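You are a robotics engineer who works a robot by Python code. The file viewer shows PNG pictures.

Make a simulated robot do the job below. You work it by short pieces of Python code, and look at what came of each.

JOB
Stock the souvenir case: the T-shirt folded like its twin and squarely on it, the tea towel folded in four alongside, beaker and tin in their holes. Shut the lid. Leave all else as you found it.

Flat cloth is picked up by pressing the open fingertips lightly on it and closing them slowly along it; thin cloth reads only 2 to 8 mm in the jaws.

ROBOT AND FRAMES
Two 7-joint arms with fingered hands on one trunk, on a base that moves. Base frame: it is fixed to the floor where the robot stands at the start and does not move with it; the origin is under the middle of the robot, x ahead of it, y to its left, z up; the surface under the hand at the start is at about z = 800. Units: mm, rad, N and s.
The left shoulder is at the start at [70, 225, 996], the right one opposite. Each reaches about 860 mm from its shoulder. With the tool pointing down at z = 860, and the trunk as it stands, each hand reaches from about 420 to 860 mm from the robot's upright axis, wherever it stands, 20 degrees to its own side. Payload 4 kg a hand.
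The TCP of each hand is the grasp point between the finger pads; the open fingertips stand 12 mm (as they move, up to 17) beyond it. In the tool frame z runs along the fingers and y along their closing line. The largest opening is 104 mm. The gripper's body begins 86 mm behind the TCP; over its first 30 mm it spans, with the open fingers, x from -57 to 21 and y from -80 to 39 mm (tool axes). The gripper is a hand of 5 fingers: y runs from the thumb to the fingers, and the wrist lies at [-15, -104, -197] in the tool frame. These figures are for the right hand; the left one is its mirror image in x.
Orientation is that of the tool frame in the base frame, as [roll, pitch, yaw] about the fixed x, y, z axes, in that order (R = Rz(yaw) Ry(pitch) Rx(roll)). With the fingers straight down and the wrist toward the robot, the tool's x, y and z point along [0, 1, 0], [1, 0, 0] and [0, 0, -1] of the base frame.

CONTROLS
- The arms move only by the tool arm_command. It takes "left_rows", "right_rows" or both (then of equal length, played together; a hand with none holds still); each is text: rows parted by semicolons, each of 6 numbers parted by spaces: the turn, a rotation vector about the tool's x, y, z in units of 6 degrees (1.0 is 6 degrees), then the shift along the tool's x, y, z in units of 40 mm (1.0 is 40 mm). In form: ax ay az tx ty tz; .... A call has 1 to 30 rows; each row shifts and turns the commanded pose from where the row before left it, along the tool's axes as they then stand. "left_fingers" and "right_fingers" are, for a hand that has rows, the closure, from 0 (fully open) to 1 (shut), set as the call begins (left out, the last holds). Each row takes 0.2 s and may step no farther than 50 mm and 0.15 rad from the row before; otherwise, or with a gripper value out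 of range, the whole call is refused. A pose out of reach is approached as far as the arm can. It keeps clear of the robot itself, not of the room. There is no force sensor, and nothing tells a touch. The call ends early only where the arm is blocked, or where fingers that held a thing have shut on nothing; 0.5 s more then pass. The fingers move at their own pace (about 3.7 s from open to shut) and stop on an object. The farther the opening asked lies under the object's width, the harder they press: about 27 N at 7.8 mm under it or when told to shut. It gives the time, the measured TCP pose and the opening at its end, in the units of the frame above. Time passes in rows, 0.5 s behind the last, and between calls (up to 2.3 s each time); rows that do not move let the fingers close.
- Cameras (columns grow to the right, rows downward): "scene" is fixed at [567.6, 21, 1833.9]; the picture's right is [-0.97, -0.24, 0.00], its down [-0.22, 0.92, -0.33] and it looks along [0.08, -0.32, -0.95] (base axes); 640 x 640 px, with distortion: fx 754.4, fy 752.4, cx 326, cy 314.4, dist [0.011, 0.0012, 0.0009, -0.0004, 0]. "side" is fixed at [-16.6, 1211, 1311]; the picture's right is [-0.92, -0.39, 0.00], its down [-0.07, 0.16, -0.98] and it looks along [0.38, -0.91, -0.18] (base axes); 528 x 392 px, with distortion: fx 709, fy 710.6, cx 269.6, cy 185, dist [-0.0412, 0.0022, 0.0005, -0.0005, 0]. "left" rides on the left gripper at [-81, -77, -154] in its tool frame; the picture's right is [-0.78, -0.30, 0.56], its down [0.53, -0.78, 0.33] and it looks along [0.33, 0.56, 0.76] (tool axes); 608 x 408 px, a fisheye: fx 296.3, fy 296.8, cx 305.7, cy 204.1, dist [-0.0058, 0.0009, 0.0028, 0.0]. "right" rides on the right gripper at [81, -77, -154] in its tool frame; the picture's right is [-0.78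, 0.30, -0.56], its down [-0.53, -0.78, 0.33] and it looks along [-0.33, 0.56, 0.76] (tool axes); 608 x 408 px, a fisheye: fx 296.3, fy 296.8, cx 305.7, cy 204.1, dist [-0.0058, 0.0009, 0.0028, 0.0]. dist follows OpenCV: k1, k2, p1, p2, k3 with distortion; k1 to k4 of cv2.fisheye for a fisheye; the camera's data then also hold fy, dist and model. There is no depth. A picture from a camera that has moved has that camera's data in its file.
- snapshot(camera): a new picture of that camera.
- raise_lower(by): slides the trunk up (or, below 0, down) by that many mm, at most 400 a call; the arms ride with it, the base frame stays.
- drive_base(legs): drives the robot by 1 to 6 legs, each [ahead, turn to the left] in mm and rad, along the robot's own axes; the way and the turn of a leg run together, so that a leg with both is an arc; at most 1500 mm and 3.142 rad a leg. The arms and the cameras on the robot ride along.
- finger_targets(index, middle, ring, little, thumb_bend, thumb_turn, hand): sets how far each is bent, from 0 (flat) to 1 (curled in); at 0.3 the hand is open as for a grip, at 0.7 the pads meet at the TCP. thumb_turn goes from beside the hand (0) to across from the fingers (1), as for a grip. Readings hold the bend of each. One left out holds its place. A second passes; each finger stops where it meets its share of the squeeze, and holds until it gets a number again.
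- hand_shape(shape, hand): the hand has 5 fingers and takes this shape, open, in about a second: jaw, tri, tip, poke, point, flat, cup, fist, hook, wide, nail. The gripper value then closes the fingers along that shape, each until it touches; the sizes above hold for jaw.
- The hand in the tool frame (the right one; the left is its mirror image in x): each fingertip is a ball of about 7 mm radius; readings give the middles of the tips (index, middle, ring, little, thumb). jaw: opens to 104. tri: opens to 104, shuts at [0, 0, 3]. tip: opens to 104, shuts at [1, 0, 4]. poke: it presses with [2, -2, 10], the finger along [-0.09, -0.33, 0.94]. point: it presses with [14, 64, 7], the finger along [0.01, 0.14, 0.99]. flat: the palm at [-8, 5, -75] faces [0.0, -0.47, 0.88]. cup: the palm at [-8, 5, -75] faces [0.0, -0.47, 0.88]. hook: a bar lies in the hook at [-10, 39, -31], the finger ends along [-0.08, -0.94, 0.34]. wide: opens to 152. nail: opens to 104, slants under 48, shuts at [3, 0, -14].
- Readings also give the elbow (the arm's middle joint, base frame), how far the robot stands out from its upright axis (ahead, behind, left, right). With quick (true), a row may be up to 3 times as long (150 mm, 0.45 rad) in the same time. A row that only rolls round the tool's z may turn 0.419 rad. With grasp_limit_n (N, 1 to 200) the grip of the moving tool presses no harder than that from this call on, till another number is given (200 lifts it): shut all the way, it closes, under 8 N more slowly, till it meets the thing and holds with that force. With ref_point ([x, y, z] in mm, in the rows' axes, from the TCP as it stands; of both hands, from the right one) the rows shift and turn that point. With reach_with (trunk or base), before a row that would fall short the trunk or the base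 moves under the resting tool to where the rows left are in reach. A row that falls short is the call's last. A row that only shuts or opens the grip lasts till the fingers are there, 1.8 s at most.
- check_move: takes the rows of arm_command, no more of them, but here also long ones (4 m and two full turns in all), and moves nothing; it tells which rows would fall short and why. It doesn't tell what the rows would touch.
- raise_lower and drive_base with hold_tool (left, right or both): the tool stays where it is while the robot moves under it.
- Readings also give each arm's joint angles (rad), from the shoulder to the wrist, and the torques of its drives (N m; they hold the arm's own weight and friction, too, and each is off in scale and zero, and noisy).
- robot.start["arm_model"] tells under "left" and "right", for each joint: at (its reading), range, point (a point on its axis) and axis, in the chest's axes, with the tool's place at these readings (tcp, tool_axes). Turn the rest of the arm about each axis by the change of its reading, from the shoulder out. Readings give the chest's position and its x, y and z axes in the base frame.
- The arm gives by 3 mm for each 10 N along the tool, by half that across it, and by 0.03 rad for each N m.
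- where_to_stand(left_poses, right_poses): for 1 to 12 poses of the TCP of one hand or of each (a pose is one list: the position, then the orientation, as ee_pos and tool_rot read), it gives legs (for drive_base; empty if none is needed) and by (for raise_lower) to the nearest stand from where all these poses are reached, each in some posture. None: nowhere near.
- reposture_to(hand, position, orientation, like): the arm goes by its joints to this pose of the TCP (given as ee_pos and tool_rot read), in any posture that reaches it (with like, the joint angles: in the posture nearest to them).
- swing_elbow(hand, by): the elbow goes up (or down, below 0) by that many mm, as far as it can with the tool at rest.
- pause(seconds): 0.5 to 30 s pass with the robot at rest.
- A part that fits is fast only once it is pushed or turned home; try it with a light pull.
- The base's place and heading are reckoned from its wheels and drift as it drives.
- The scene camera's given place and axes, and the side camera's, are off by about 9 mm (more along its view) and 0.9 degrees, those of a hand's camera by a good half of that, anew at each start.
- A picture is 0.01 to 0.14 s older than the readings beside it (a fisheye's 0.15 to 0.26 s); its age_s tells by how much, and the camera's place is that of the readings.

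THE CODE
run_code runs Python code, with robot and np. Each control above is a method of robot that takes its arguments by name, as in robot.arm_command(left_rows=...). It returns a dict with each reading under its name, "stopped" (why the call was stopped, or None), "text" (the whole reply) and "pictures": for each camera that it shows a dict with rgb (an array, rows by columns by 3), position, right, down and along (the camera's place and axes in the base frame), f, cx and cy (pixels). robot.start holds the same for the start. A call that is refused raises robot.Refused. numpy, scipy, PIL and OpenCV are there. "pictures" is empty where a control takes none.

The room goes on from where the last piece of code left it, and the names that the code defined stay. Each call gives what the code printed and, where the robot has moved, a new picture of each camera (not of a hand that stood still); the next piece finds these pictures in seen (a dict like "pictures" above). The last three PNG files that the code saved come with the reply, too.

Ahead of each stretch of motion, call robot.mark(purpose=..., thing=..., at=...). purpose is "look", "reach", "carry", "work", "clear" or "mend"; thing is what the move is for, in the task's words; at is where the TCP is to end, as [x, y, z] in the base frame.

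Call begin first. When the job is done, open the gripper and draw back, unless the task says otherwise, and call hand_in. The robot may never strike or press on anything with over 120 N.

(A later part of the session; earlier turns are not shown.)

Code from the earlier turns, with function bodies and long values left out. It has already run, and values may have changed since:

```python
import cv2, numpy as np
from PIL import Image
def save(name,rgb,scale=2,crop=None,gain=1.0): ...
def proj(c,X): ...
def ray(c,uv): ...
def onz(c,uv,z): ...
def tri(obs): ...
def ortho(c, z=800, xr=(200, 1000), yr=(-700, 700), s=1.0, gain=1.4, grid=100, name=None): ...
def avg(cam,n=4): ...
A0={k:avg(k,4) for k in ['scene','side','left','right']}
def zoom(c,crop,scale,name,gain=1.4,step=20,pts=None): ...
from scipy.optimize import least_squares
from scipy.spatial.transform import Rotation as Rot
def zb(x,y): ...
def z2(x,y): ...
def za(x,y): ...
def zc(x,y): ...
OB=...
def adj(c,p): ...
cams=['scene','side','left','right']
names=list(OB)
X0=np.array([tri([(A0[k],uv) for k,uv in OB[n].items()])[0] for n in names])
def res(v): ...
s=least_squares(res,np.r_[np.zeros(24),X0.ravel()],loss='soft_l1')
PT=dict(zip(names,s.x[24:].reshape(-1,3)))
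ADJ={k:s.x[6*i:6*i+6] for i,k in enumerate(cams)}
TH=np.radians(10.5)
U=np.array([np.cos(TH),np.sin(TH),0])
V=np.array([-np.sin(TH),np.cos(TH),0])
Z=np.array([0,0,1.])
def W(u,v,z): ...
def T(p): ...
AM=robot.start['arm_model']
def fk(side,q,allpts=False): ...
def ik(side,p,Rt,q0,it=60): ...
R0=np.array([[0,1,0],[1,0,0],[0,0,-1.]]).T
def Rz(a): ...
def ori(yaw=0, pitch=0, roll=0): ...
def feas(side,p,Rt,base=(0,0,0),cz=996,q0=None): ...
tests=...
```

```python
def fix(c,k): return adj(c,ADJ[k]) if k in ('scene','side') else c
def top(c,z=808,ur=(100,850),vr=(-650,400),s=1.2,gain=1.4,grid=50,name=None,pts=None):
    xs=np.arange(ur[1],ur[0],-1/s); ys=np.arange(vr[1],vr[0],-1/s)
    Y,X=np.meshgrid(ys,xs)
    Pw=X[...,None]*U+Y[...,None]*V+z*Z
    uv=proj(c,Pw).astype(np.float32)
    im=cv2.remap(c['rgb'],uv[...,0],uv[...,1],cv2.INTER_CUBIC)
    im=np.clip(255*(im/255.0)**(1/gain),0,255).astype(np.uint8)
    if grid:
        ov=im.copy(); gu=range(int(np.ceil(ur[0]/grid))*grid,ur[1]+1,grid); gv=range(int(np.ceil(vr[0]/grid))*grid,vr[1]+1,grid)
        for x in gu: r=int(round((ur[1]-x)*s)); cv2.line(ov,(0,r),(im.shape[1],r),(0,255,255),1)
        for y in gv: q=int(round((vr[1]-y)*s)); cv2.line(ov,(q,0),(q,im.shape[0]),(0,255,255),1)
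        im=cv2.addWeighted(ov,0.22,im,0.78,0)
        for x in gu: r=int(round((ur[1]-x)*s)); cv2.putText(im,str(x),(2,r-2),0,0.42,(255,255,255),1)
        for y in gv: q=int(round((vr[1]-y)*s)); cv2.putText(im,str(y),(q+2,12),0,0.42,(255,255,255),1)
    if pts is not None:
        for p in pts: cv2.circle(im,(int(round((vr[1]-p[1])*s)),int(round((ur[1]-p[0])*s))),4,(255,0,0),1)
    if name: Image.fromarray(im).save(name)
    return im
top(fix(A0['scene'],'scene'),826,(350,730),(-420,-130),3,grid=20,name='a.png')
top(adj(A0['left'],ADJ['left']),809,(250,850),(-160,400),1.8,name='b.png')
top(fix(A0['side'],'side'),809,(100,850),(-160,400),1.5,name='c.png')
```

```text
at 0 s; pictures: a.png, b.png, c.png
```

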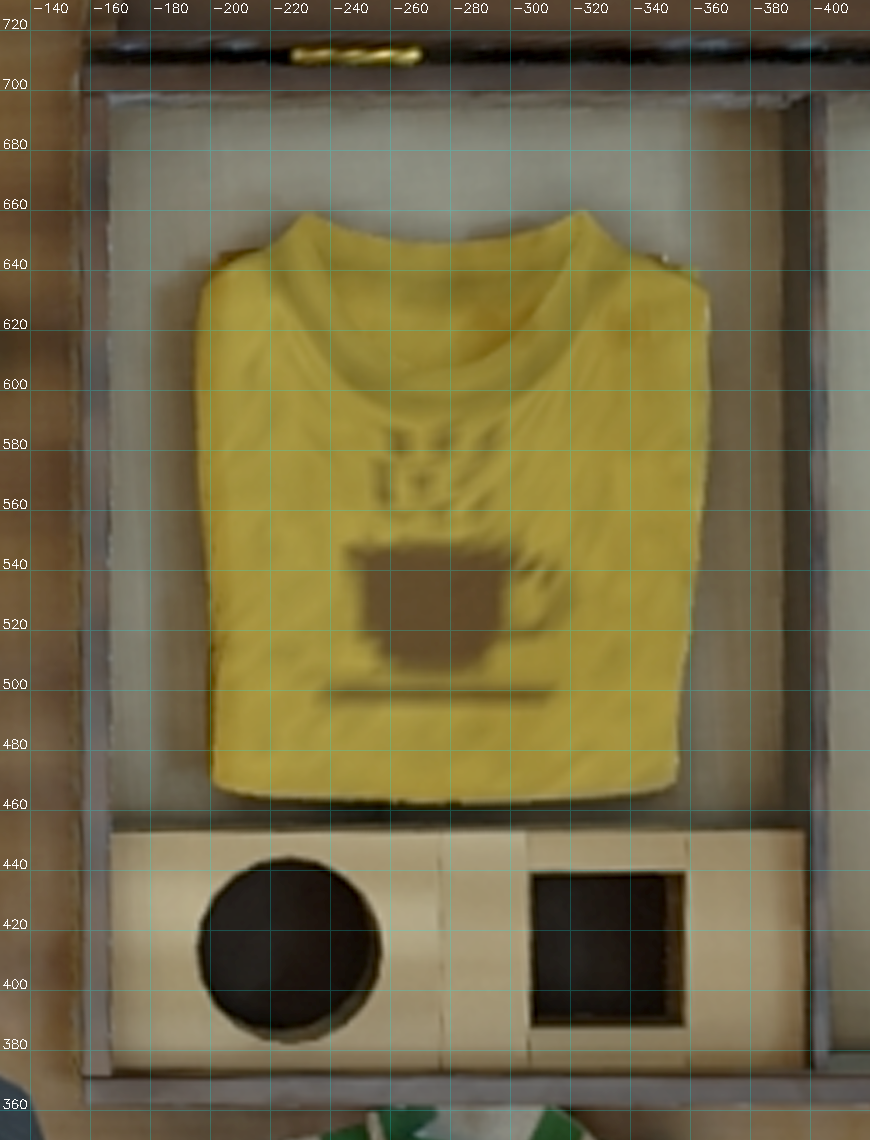

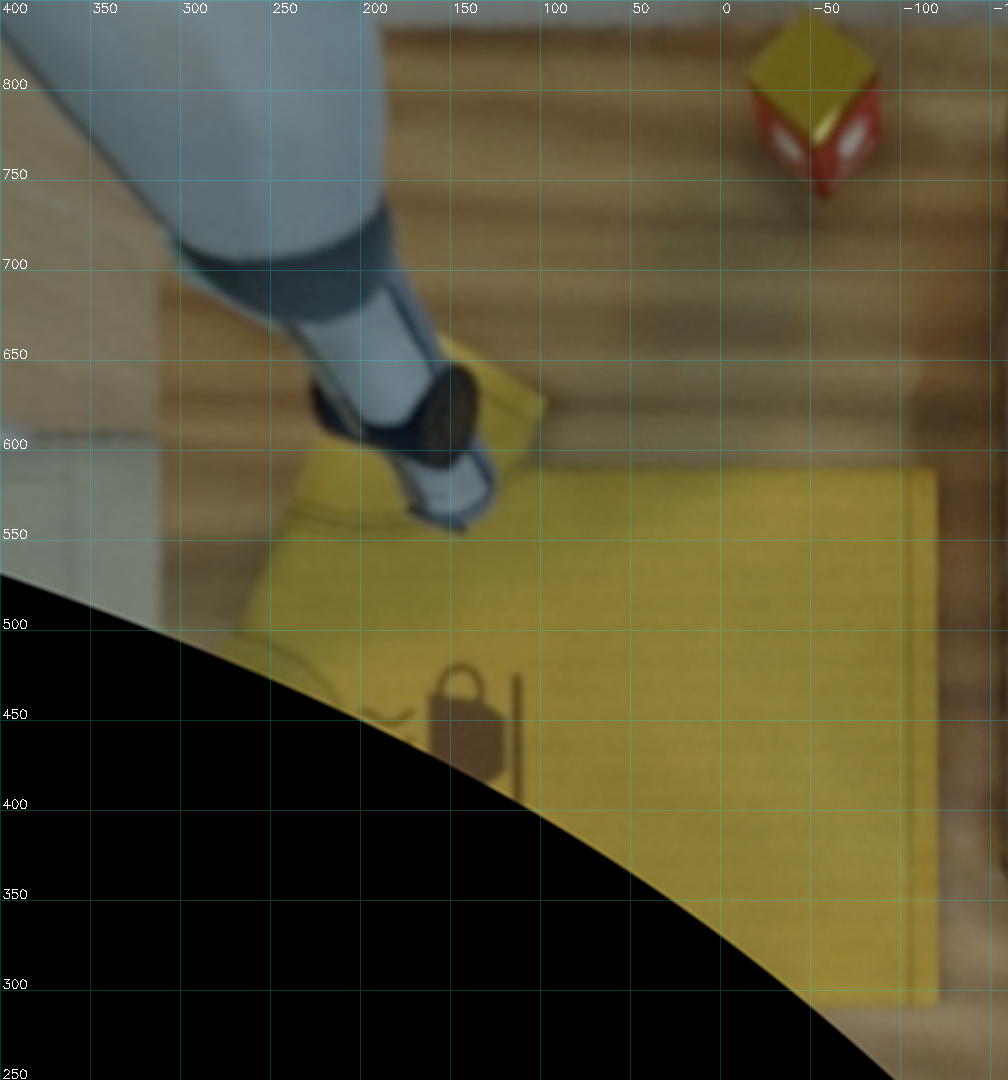

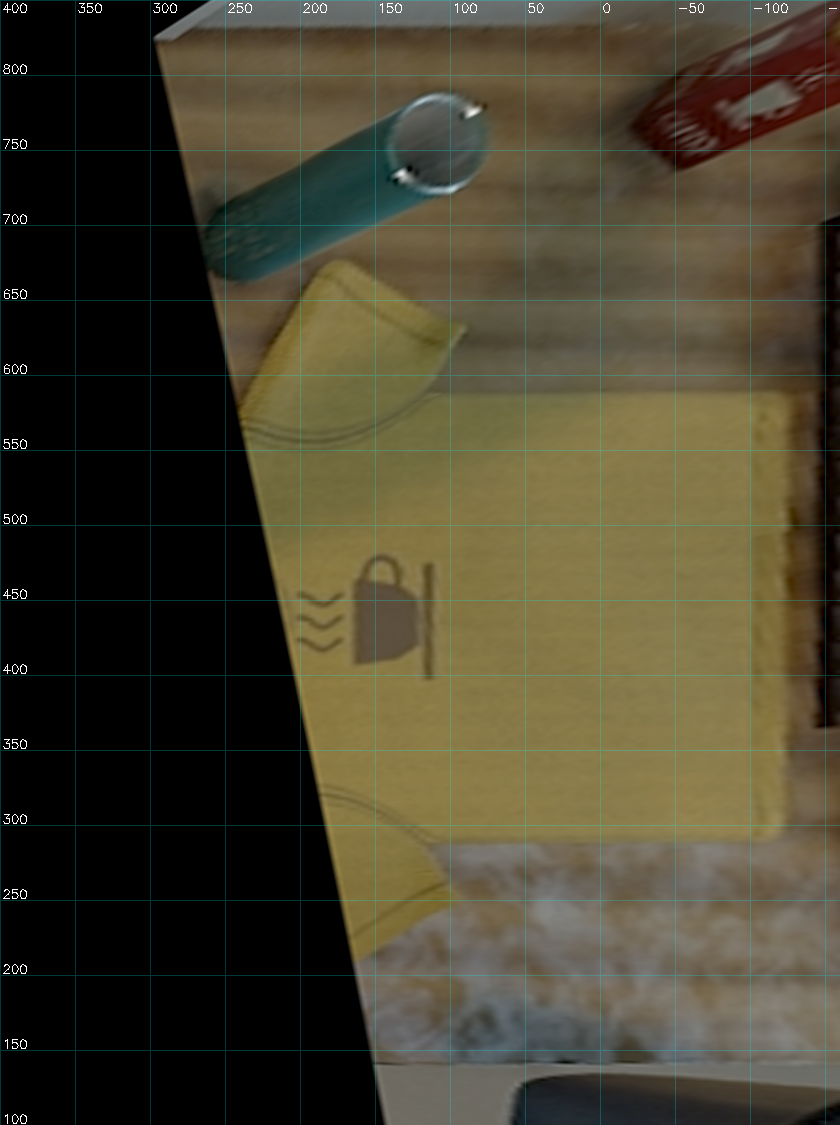

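```python
tests=[('left',W(357,228,820),ori(-10)),('right',W(357,-92,820),ori(10)),('left',W(325,228,825),ori(-10,35)),('right',W(325,-92,825),ori(10,35)),
('left',W(470,228,950),ori(-10)),('right',W(470,-92,950),ori(10)),('left',W(370,228,950),ori(-10)),('right',W(370,-92,950),ori(10)),('left',W(540,228,825),ori(0,-30)),('right',W(540,-92,825),ori(0,-30)),
('left',W(395,73,820),ori(0)),('right',W(530,73,820),ori(70)),('left',W(680,-210,1030),ori(-70)),('right',W(680,-345,1030),ori(0)),('left',W(480,-210,850),ori(-70)),('right',W(480,-345,850),ori(0)),('right',W(240,-290,850),ori())]
for base in [(-80,0,0),(-130,0,0),(-130,0,10),(-180,0,0)]:
  for cz in [1100,1200,1280]:
    print(base,cz,' '.join([ ('%.2f'%m if e<2 else ' X  ') for s_,p,R in tests for q,e,m,_ in [feas(s_,p,R,base,cz)]]))
```

```text
(-80, 0, 0) 1100 0.02 0.33  X   0.09 0.38 0.73 0.03 0.35 0.66 0.39 0.23 0.32  X    X   0.53 0.81  X  
(-80, 0, 0) 1200 0.19 0.48 0.21 0.36 0.38 0.73 0.04 0.36 0.83 0.30 0.38 0.24  X    X   0.50 0.79 0.07
(-80, 0, 0) 1280 0.39 0.66 0.48 0.61 0.46 0.75 0.13 0.44 0.92  X   0.57  X    X    X   0.43 0.78 0.26
(-130, 0, 0) 1100 0.18 0.50  X   0.21 0.56 0.79 0.19 0.52 0.66  X   0.40 0.05  X    X   0.43 0.82 0.08
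(-130, 0, 0) 1200 0.33 0.63 0.27 0.46 0.56 0.78 0.20 0.53 0.82  X   0.54  X    X    X   0.37 0.81 0.21
(-130, 0, 0) 1280 0.52 0.73 0.54 0.71 0.64 0.76 0.28 0.60 0.70  X   0.72  X    X    X   0.24 0.80 0.38
(-130, 0, 10) 1100 0.30 0.35 0.07 0.10 0.71 0.75 0.32 0.37 0.64 0.56 0.56 0.51  X    X   0.07 0.82  X  
(-130, 0, 10) 1200 0.45 0.49 0.34 0.36 0.71 0.76 0.33 0.37 0.57 0.39 0.69 0.42  X    X    X   0.80 0.11
(-130, 0, 10) 1280 0.63 0.67 0.60 0.62 0.78 0.77 0.41 0.45  X    X   0.80  X    X    X    X   0.78 0.29
(-180, 0, 0) 1100 0.34 0.68 0.10 0.35 0.76 0.71 0.37 0.71 0.63  X   0.58  X    X    X   0.22 0.84 0.25
(-180, 0, 0) 1200 0.49 0.74 0.36 0.58 0.76 0.71 0.37 0.71 0.39  X   0.72  X    X    X    X   0.83 0.36
(-180, 0, 0) 1280 0.66 0.75 0.62 0.80 0.83 0.68 0.45 0.75  X    X   0.84  X    X    X    X   0.81 0.52
at 0 s; pictures: none, as the robot has not moved
```

```python
ST={}
def upd(r):
    global LAST
    LAST=r
    return r
def pose(side,r=None):
    r=r or LAST
    return np.array(r[side+'_ee_pos'],float),Rot.from_euler('xyz',r[side+'_tool_rot']).as_matrix()
def show(r=None,sides=('left','right')):
    r=r or LAST
    print('t',r['clock'],'stopped',r['stopped'],'base',r['robot x, y, heading'],'chest',r['chest position'])
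    for s_ in sides:
        p,R=pose(s_,r); e=Rot.from_matrix(Rz(-10.5)@R@R0.T).as_euler('xyz',degrees=True)
        print(s_,'uvz',T(p).round(1),'yaw/pitch/roll',np.round([e[2],-e[1],e[0]],1),'w',r[s_+'_width'],'q',r[s_+'_joint angles'])
        print('    tips',r[s_+'_fingertips'],'tq',r[s_+'_joint torques'])
robot.mark(purpose='reach',thing='T-shirt',at=list(W(357,228,830)))
r=upd(robot.drive_base(legs=[[-120,0.187]])); show()
r=upd(robot.raise_lower(by=200,hold_tool='both')); show()
print(r['text'])
```

```text
t 1.8 stopped None base [-120.9, -10.9, 0.192] chest [-118.2, -11.7, 996.2]
left uvz [ 435.1   82.1 1161.5] yaw/pitch/roll [ 0.4 -0.1  0. ] w 103.8 q [2.272, 0.335, -1.466, 1.243, 1.581, -1.705, 0.913]
    tips [[-6.4, 57.8, 3.1], [10.3, 59.2, 4.2], [26.8, 59.8, 0.0], [42.8, 57.6, -19.5], [-0.2, -58.9, 1.8]] tq [14.95, 0.49, 4.25, -3.13, -0.6, 0.45, 0.1]
right uvz [ 317.1 -381.9 1232.5] yaw/pitch/roll [ 0.4 -0.1  0. ] w 103.8 q [2.78, 0.951, -1.859, 1.278, 1.829, -1.833, 0.311]
    tips [[6.7, 58.7, 2.5], [-10.8, 58.9, 4.1], [-27.3, 58.5, -0.1], [-43.1, 56.7, -18.7], [-0.4, -60.0, 2.2]] tq [7.44, -10.07, 4.54, -2.05, -0.18, 0.74, -0.04]
t 5.3 stopped None base [-120.8, -10.8, 0.192] chest [-118.8, -11.7, 1195.8]
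left uvz [ 434.6   82.1 1160.9] yaw/pitch/roll [ 0.4 -0.1  0. ] w 103.8 q [2.004, 0.52, -1.607, 1.77, 1.361, -1.47, 1.265]
    tips [[-6.4, 57.8, 3.1], [10.3, 59.2, 4.2], [26.8, 59.8, 0.0], [42.8, 57.6, -19.5], [-0.2, -58.9, 1.8]] tq [16.21, -0.24, 5.89, -3.14, -0.67, 0.16, 0.1]
right uvz [ 316.2 -381.9 1231.8] yaw/pitch/roll [ 0.4 -0.1  0. ] w 103.8 q [2.665, 1.405, -1.969, 1.943, 1.655, -1.587, 0.522]
    tips [[6.7, 58.7, 2.5], [-10.8, 58.9, 4.1], [-27.3, 58.5, -0.1], [-43.1, 56.7, -18.7], [-0.4, -60.0, 2.2]] tq [7.13, -11.73, 6.46, -2.04, -0.28, 0.61, -0.1]
clock: 5.3
left_ee_pos: [412.4, 159.9, 1160.9]
left_tool_rot: [-3.14, 0.0, 1.761]
left_width: 103.8
left_shape: jaw
left_bend: [0.3, 0.3, 0.3, 0.3, 0.3, 0.97]
left_fingertips: [[-6.4, 57.8, 3.1], [10.3, 59.2, 4.2], [26.8, 59.8, 0.0], [42.8, 57.6, -19.5], [-0.2, -58.9, 1.8]]
left_joint angles: [2.004, 0.52, -1.607, 1.77, 1.361, -1.47, 1.265]
left_joint torques: [16.21, -0.24, 5.89, -3.14, -0.67, 0.16, 0.1]
left_elbow: [145.0, 417.0, 1320.0]
right_ee_pos: [380.5, -317.9, 1231.8]
right_tool_rot: [-3.14, 0.0, 1.761]
right_width: 103.8
right_shape: jaw
right_bend: [0.3, 0.3, 0.3, 0.3, 0.3, 0.97]
right_fingertips: [[6.7, 58.7, 2.5], [-10.8, 58.9, 4.1], [-27.3, 58.5, -0.1], [-43.1, 56.7, -18.7], [-0.4, -60.0, 2.2]]
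right_joint angles: [2.665, 1.405, -1.969, 1.943, 1.655, -1.587, 0.522]
right_joint torques: [7.13, -11.73, 6.46, -2.04, -0.28, 0.61, -0.1]
right_elbow: [92.0, -529.0, 1257.0]
trunk travel left (down, up): [-691.0, 249.0]
robot x, y, heading: [-120.8, -10.8, 0.192]
stands out: [630.0, 270.0, 430.0, 620.0]
chest position: [-118.8, -11.7, 1195.8]
chest axes: [[0.9822, 0.1881, 0.0], [-0.1881, 0.9822, 0.0002], [0.0, -0.0002, 1.0]]
at 5 s; pictures: scene, right, left, side
```

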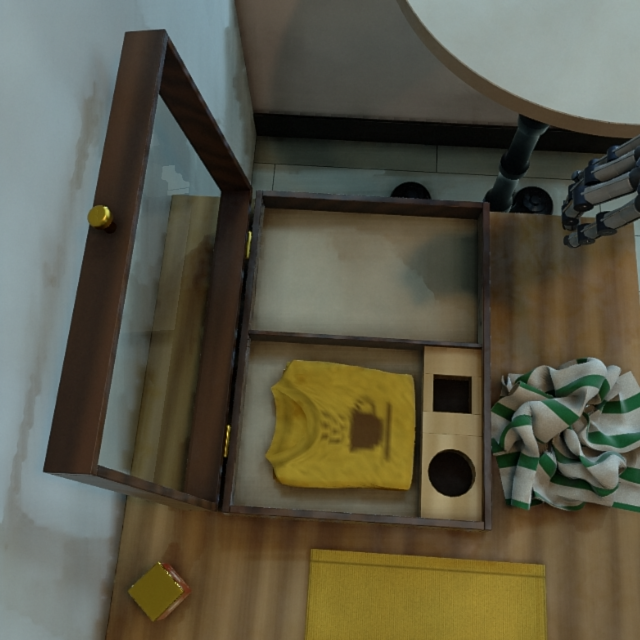

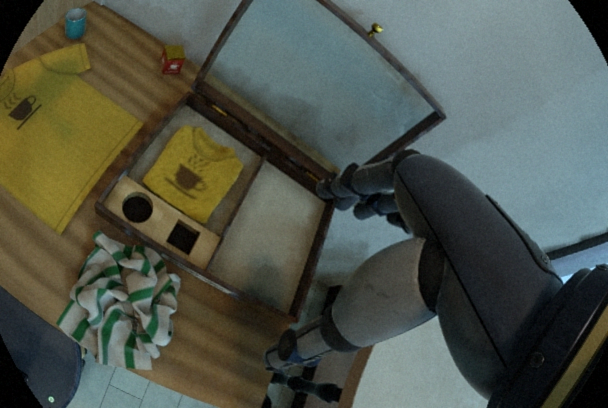

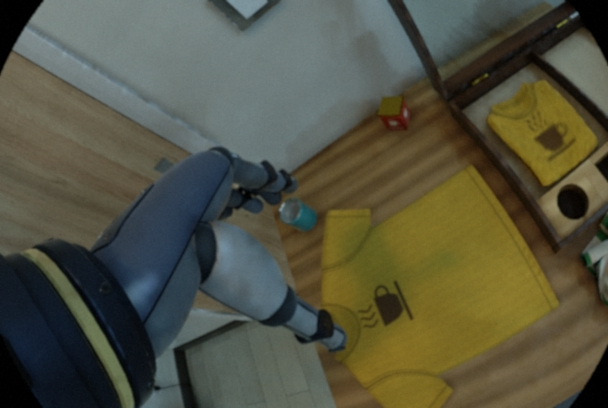

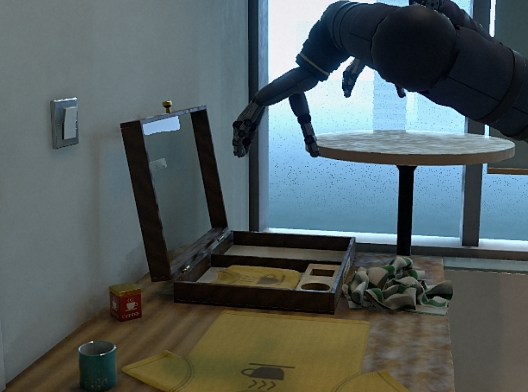

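```python
from scipy.spatial.transform import Slerp
from scipy.interpolate import PchipInterpolator
VIEWS=[]
def keep(tag,n=3,cs=('left','right')):
    d={k:avg(k,n) for k in cs}; d['r']=LAST; d['tag']=tag; VIEWS.append(d); return d
A1=keep('A1')
CMD={s_:pose(s_) for s_ in ('left','right')}
def sync(*sides):
    for s_ in sides or ('left','right'): CMD[s_]=pose(s_)
def dense(start,wps,N=400):
    ps=np.array([start[0]]+[w[0] for w in wps]); Rs=[start[1]]+[w[1] for w in wps]
    return ps,Rs
def plan(paths,v=35,w=0.11,ease=True,n=None):
    """paths: {side:[(p,R),...]} with equal numbers of waypoints; smooth spline; gives poses per row"""
    sides=list(paths); K=len(paths[sides[0]])
    D={s_:dense(CMD[s_],paths[s_]) for s_ in sides}
    seg=np.array([max(max(np.linalg.norm(D[s_][0][i+1]-D[s_][0][i])/v,Rot.from_matrix(D[s_][1][i].T@D[s_][1][i+1]).magnitude()/w) for s_ in sides) for i in range(K)])+1e-3
    t=np.r_[0,np.cumsum(seg)]
    if n is None: n=max(1,int(np.ceil(t[-1]*1.08+(1.5 if ease and t[-1]>1.5 else 0))))
    wt=np.ones(n)
    if ease and n>=4: wt[0]=wt[-1]=0.4; wt[1]=wt[-2]=0.8
    tt=np.minimum(np.cumsum(wt)/wt.sum()*t[-1],t[-1])
    out={}
    for s_ in sides:
        ps,Rs=D[s_]
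        pp=PchipInterpolator(t,ps)(tt) if K>1 else ps[0]+np.outer(tt/t[-1],ps[1]-ps[0])
        RR=Slerp(t,Rot.from_matrix(np.array(Rs)))(tt).as_matrix()
        out[s_]=list(zip(pp,RR))
    return out
def torows(start,poses):
    p,R=start; rows=[]
    for p2,R2 in poses:
        a=Rot.from_matrix(R.T@R2).as_rotvec()/np.radians(6); t=R.T@(p2-p)/40
        rows.append(' '.join('%.4f'%x for x in np.r_[a,t])); p,R=p2,R2
    return '; '.join(rows)
def chk(pl):
    st=dict(CMD); n=len(next(iter(pl.values())))
    step=int(np.ceil(n/30)); idx=list(range(n-1,-1,-step))[::-1]
    r=robot.check_move(**{s_+'_rows':torows(st[s_],[pl[s_][i] for i in idx]) for s_ in pl})
    return r['text']
def run(pl,lf=None,rf=None,hold=0,quiet=False,**kw):
    pl={s_:list(x)+[x[-1]]*hold for s_,x in pl.items()}
    n=len(next(iter(pl.values())))
    for i in range(0,n,30):
        a={s_+'_rows':torows(CMD[s_],pl[s_][i:i+30]) for s_ in pl}
        if i==0:
            if lf is not None: a['left_fingers']=lf
            if rf is not None: a['right_fingers']=rf
        r=upd(robot.arm_command(**a,**kw))
        for s_ in pl: CMD[s_]=pl[s_][min(i+30,n)-1]
        if r['stopped']:
            print('STOPPED',r['text']); sync(*pl); break
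    if not quiet:
        show(sides=tuple(pl))
        for s_ in pl:
            p,R=pose(s_); print('   err',s_,T(p-CMD[s_][0]).round(1),np.degrees(Rot.from_matrix(R@CMD[s_][1].T).as_rotvec()).round(2))
        extra=[l for l in r['text'].split('\n') if not any(l.startswith(x) for x in ('clock','left_','right_','trunk travel','robot x','stands out','chest '))]
        if extra: print(extra)
    return r
pl=plan({'left':[(W(385,190,1040),ori(0)),(W(357,226,900),ori(0))],'right':[(W(345,-150,1040),ori(0)),(W(357,-90,900),ori(0))]},v=40)
print(len(pl['left']),chk(pl))
top(A1['left'],808,(150,850),(-200,400),1.5,name='a.png')
top(A1['right'],808,(100,850),(-650,400),1.2,name='b.png')
```

```text
14 every row is in reach
left fingertips at the last pose, as now bent (base frame): [[368.0, 292.0, 898.0], [366.0, 309.0, 897.0], [364.0, 326.0, 901.0], [358.0, 340.0, 920.0], [252.0, 277.0, 899.0]]
right fingertips at the last pose, as now bent (base frame): [[424.0, -7.0, 898.0], [428.0, -23.0, 897.0], [431.0, -40.0, 901.0], [432.0, -55.0, 920.0], [310.0, -34.0, 899.0]]
at 5 s; pictures: scene, side, a.png, b.png
```

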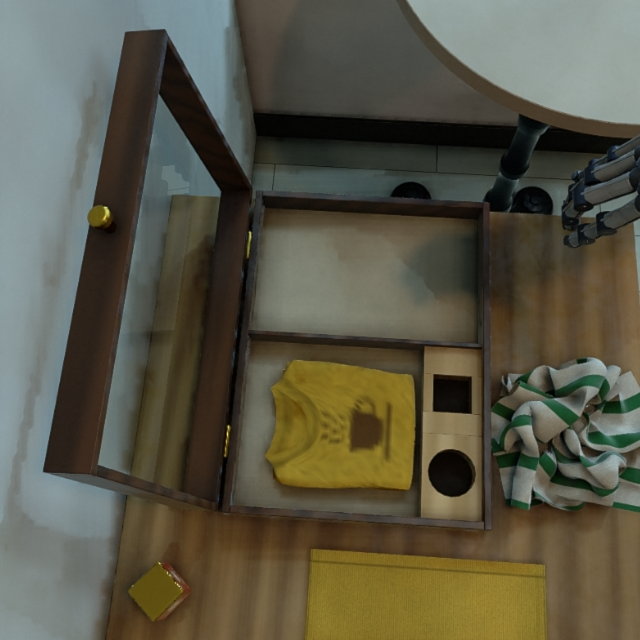

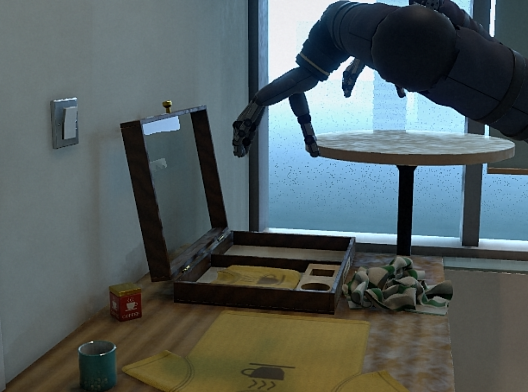

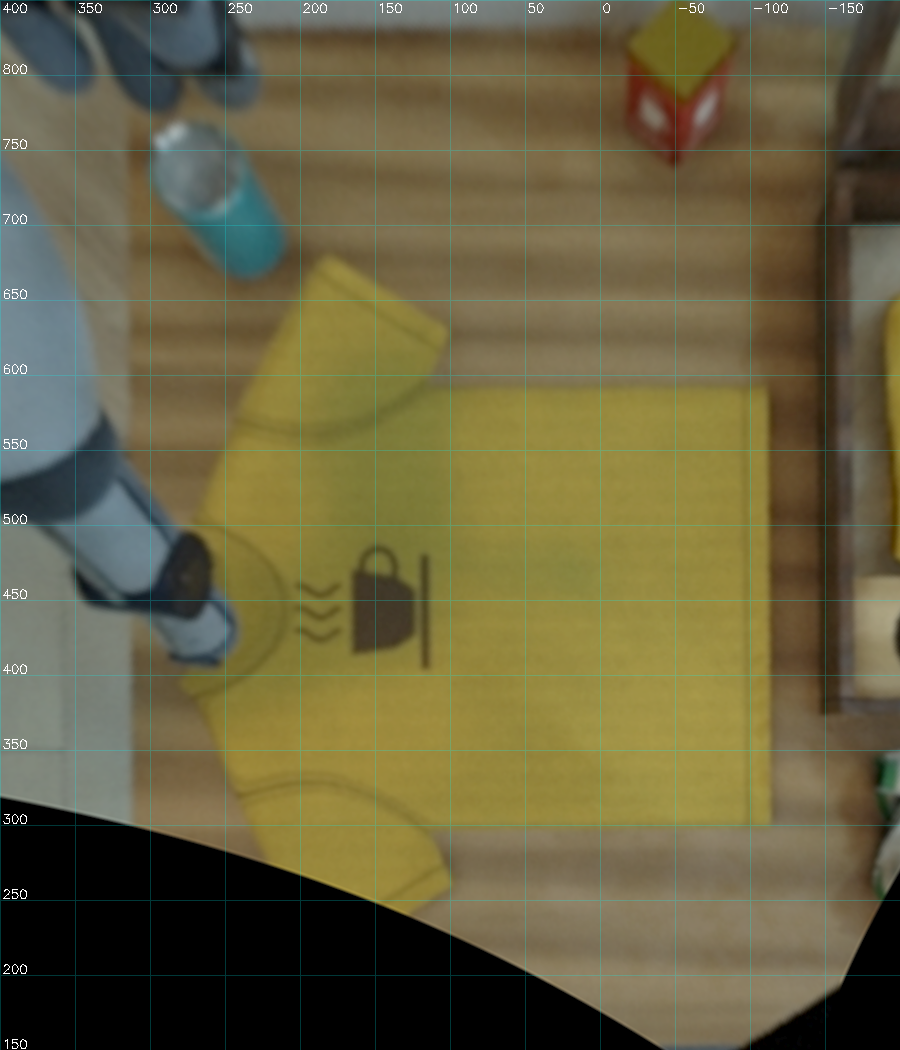

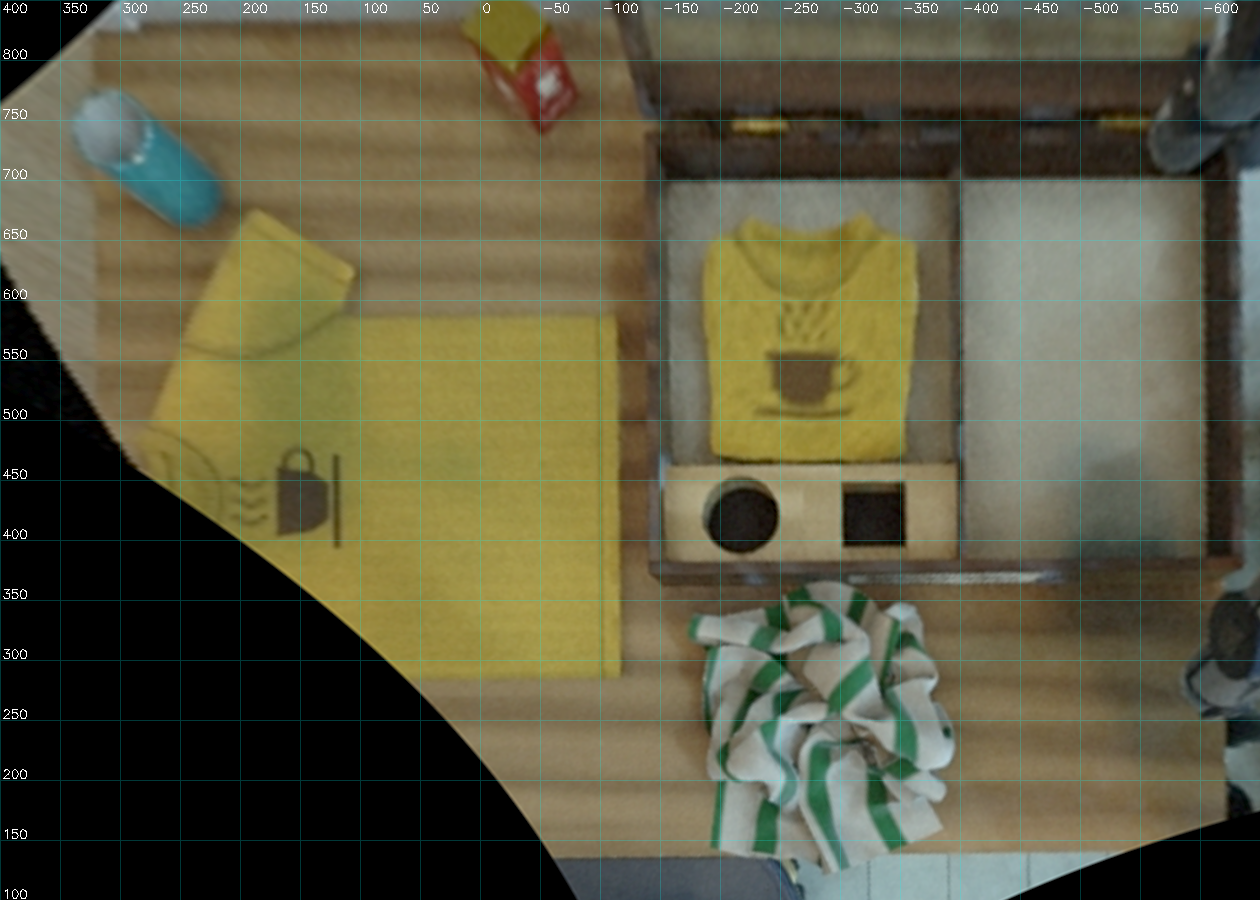

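```python
pl=plan({'left':[(W(385,190,1040),ori(0)),(W(357,228,900),ori(0))],'right':[(W(345,-150,1040),ori(0)),(W(357,-86,900),ori(0))]},v=40)
robot.mark(purpose='reach',thing='T-shirt',at=list(W(357,228,820)))
run(pl,lf=0.45,rf=0.45)
A2=keep('A2')
top(A2['left'],808,(200,700),(-150,350),2,name='a.png')
top(A2['right'],808,(200,700),(-300,300),2,name='b.png')
```

```text
t 8.7 stopped None base [-120.8, -10.9, 0.192] chest [-118.6, -11.7, 1197.5]
left uvz [357.6 228.3 901.1] yaw/pitch/roll [-0.1  0.1 -0.1] w 56.5 q [1.553, 1.052, -1.915, 2.227, 0.667, -1.127, 1.447]
    tips [[-4.9, 35.4, 4.2], [10.8, 35.2, 3.9], [27.2, 36.4, 0.1], [41.1, 38.1, -12.6], [-0.2, -37.5, 2.6]] tq [11.39, -0.08, 5.22, 0.29, -0.73, 0.17, 0.07]
right uvz [357.4 -85.7 901. ] yaw/pitch/roll [-0.1  0.2 -0.1] w 56.5 q [1.782, 0.553, -2.161, 2.166, 0.744, -1.199, 1.902]
    tips [[6.4, 35.0, 4.3], [-10.8, 36.0, 4.3], [-27.2, 36.0, 0.4], [-43.7, 37.3, -12.2], [-0.4, -38.0, 2.9]] tq [14.44, -0.27, 6.2, 0.2, -0.66, -0.18, -0.1]
   err left [0.6 0.3 1.1] [-0.1  -0.11 -0.12]
   err right [0.4 0.3 1. ] [-0.08 -0.22 -0.12]
["left joints allow a turn about the tool's z of: [0.873, -1.745]", "right joints allow a turn about the tool's z of: [1.571, -0.873]"]
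at 9 s; pictures: scene, right, left, side, a.png, b.png
```

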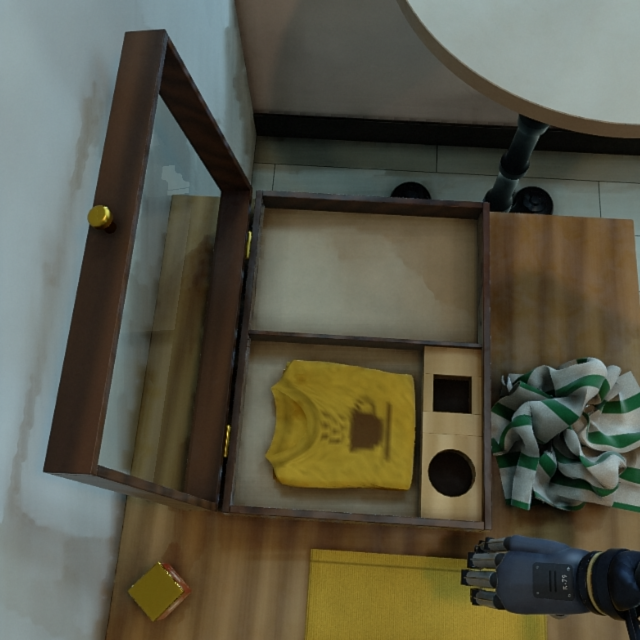

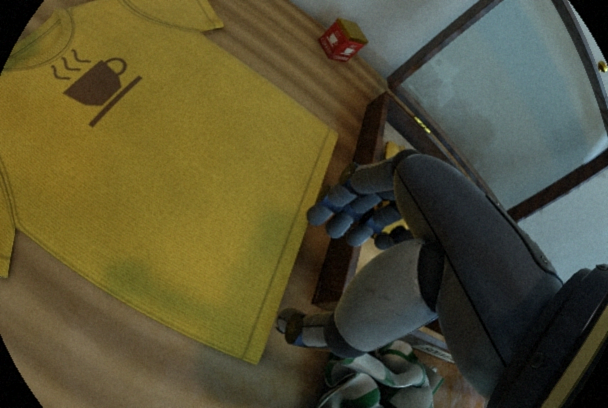

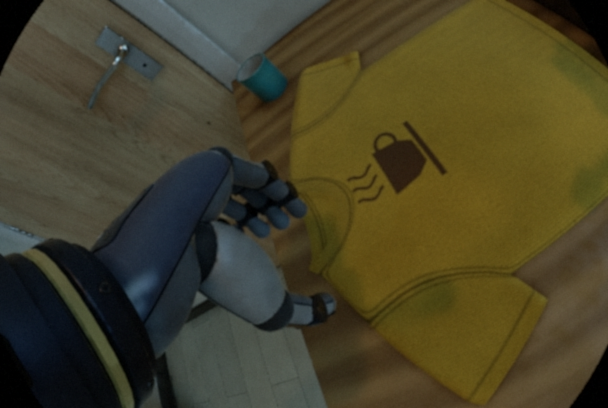

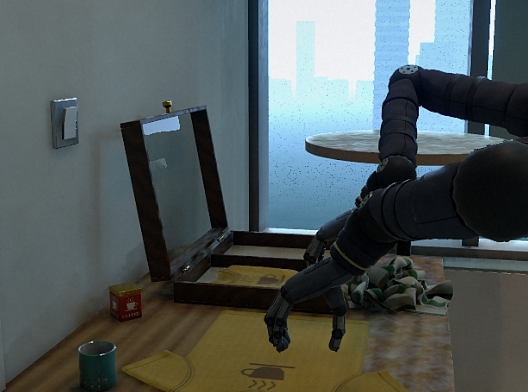

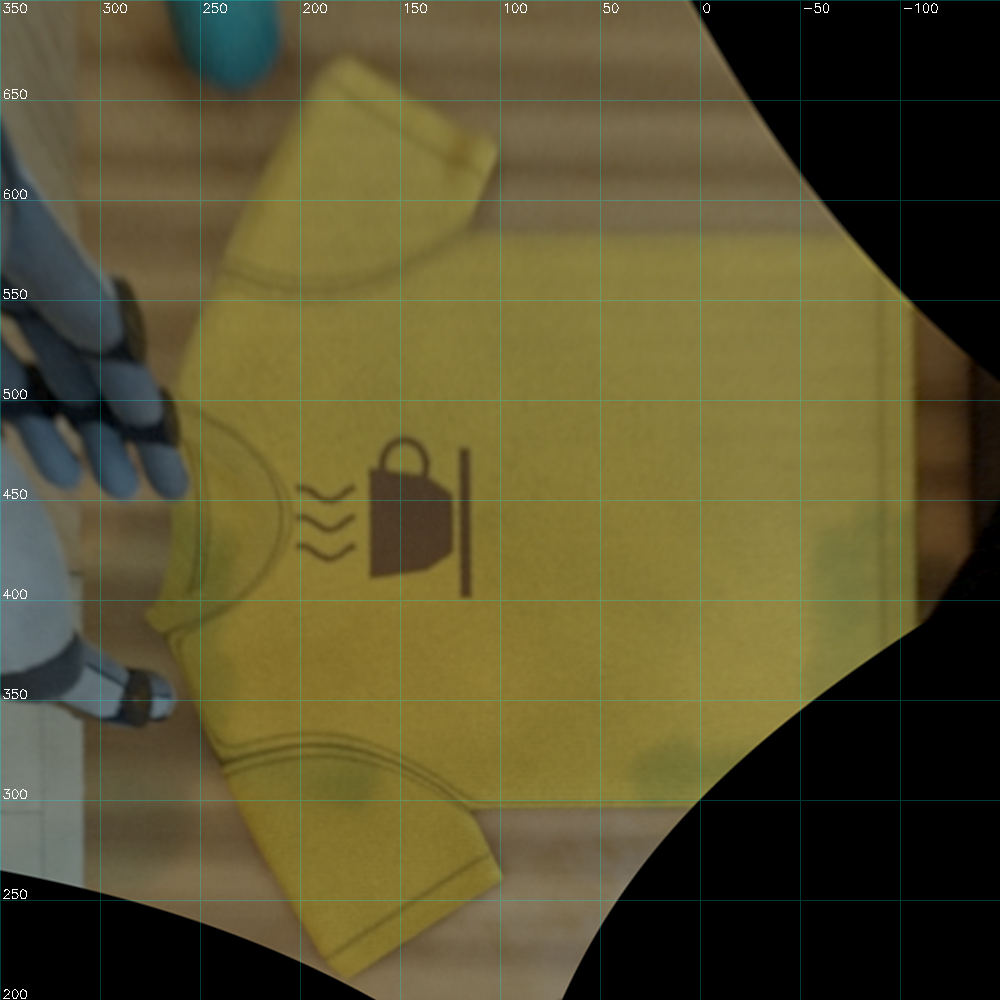

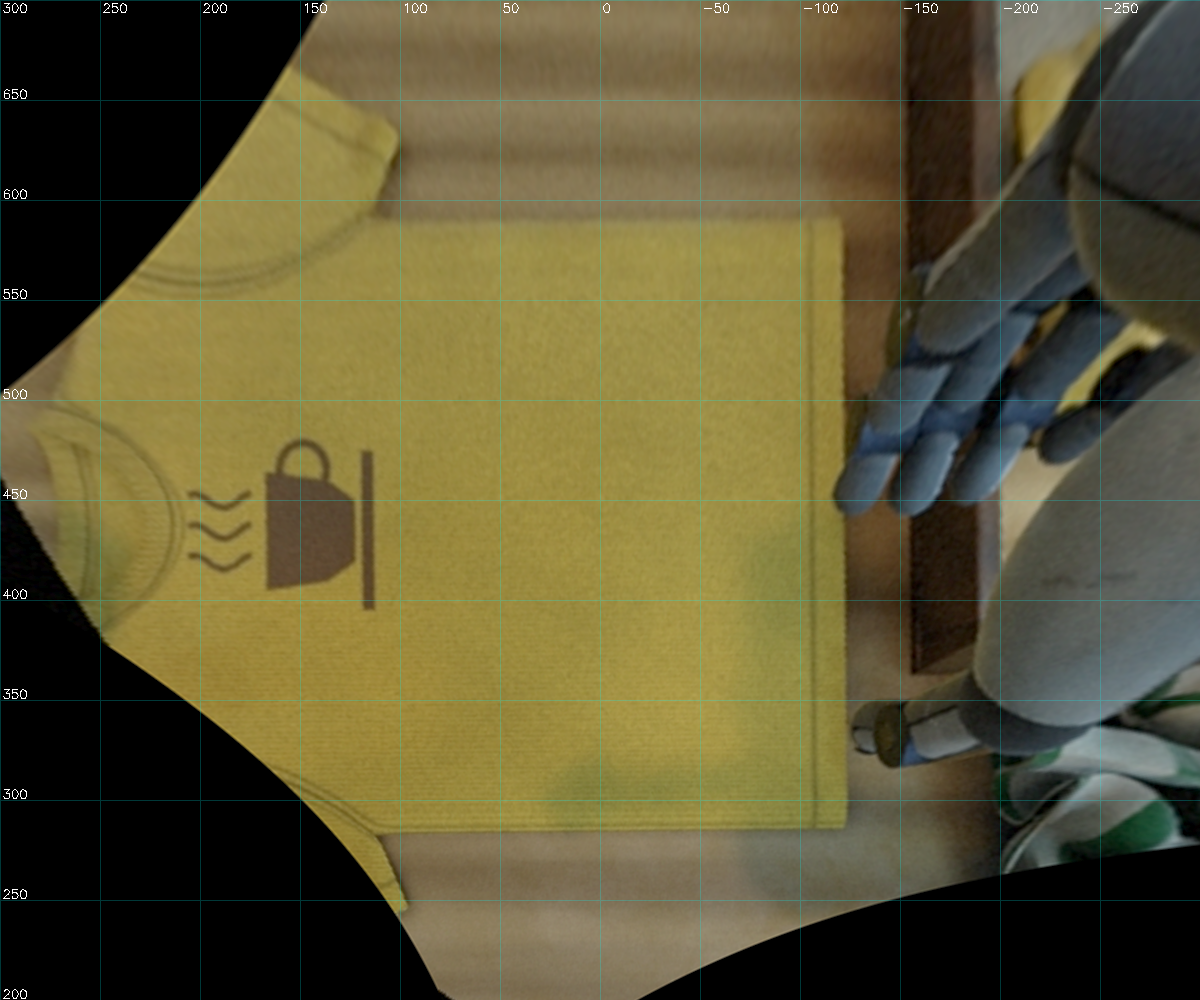

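```python
def tipsW(side,r):
    p,R=pose(side,r); return p+np.array(r[side+'_fingertips'])@R.T
def drawtips(c,side,r,crop,scale,gain=2.0):
    x0,y0,x1,y1=crop
    im=c['rgb'][y0:y1,x0:x1]; im=np.clip(255*(im/255.0)**(1/gain),0,255).astype(np.uint8)
    im=cv2.resize(im,None,fx=scale,fy=scale,interpolation=cv2.INTER_CUBIC)
    for t in tipsW(side,r):
        uv=proj(c,t); rad=7*c['f']/np.linalg.norm(t-c['position'])
        cv2.circle(im,(int((uv[0]-x0+.5)*scale),int((uv[1]-y0+.5)*scale)),int(rad*scale),(255,0,0),1)
    return im
a=np.hstack([drawtips(A2['left'],'left',A2['r'],(220,150,360,360),5),drawtips(A1['left'],'left',A1['r'],(220,150,360,360),5)])
b=np.hstack([drawtips(A2['right'],'right',A2['r'],(250,160,390,380),5),drawtips(A1['right'],'right',A1['r'],(250,160,390,380),5)])
Image.fromarray(a).save('a.png');Image.fromarray(b).save('b.png')
```

```text
at 9 s; pictures: a.png, b.png
```

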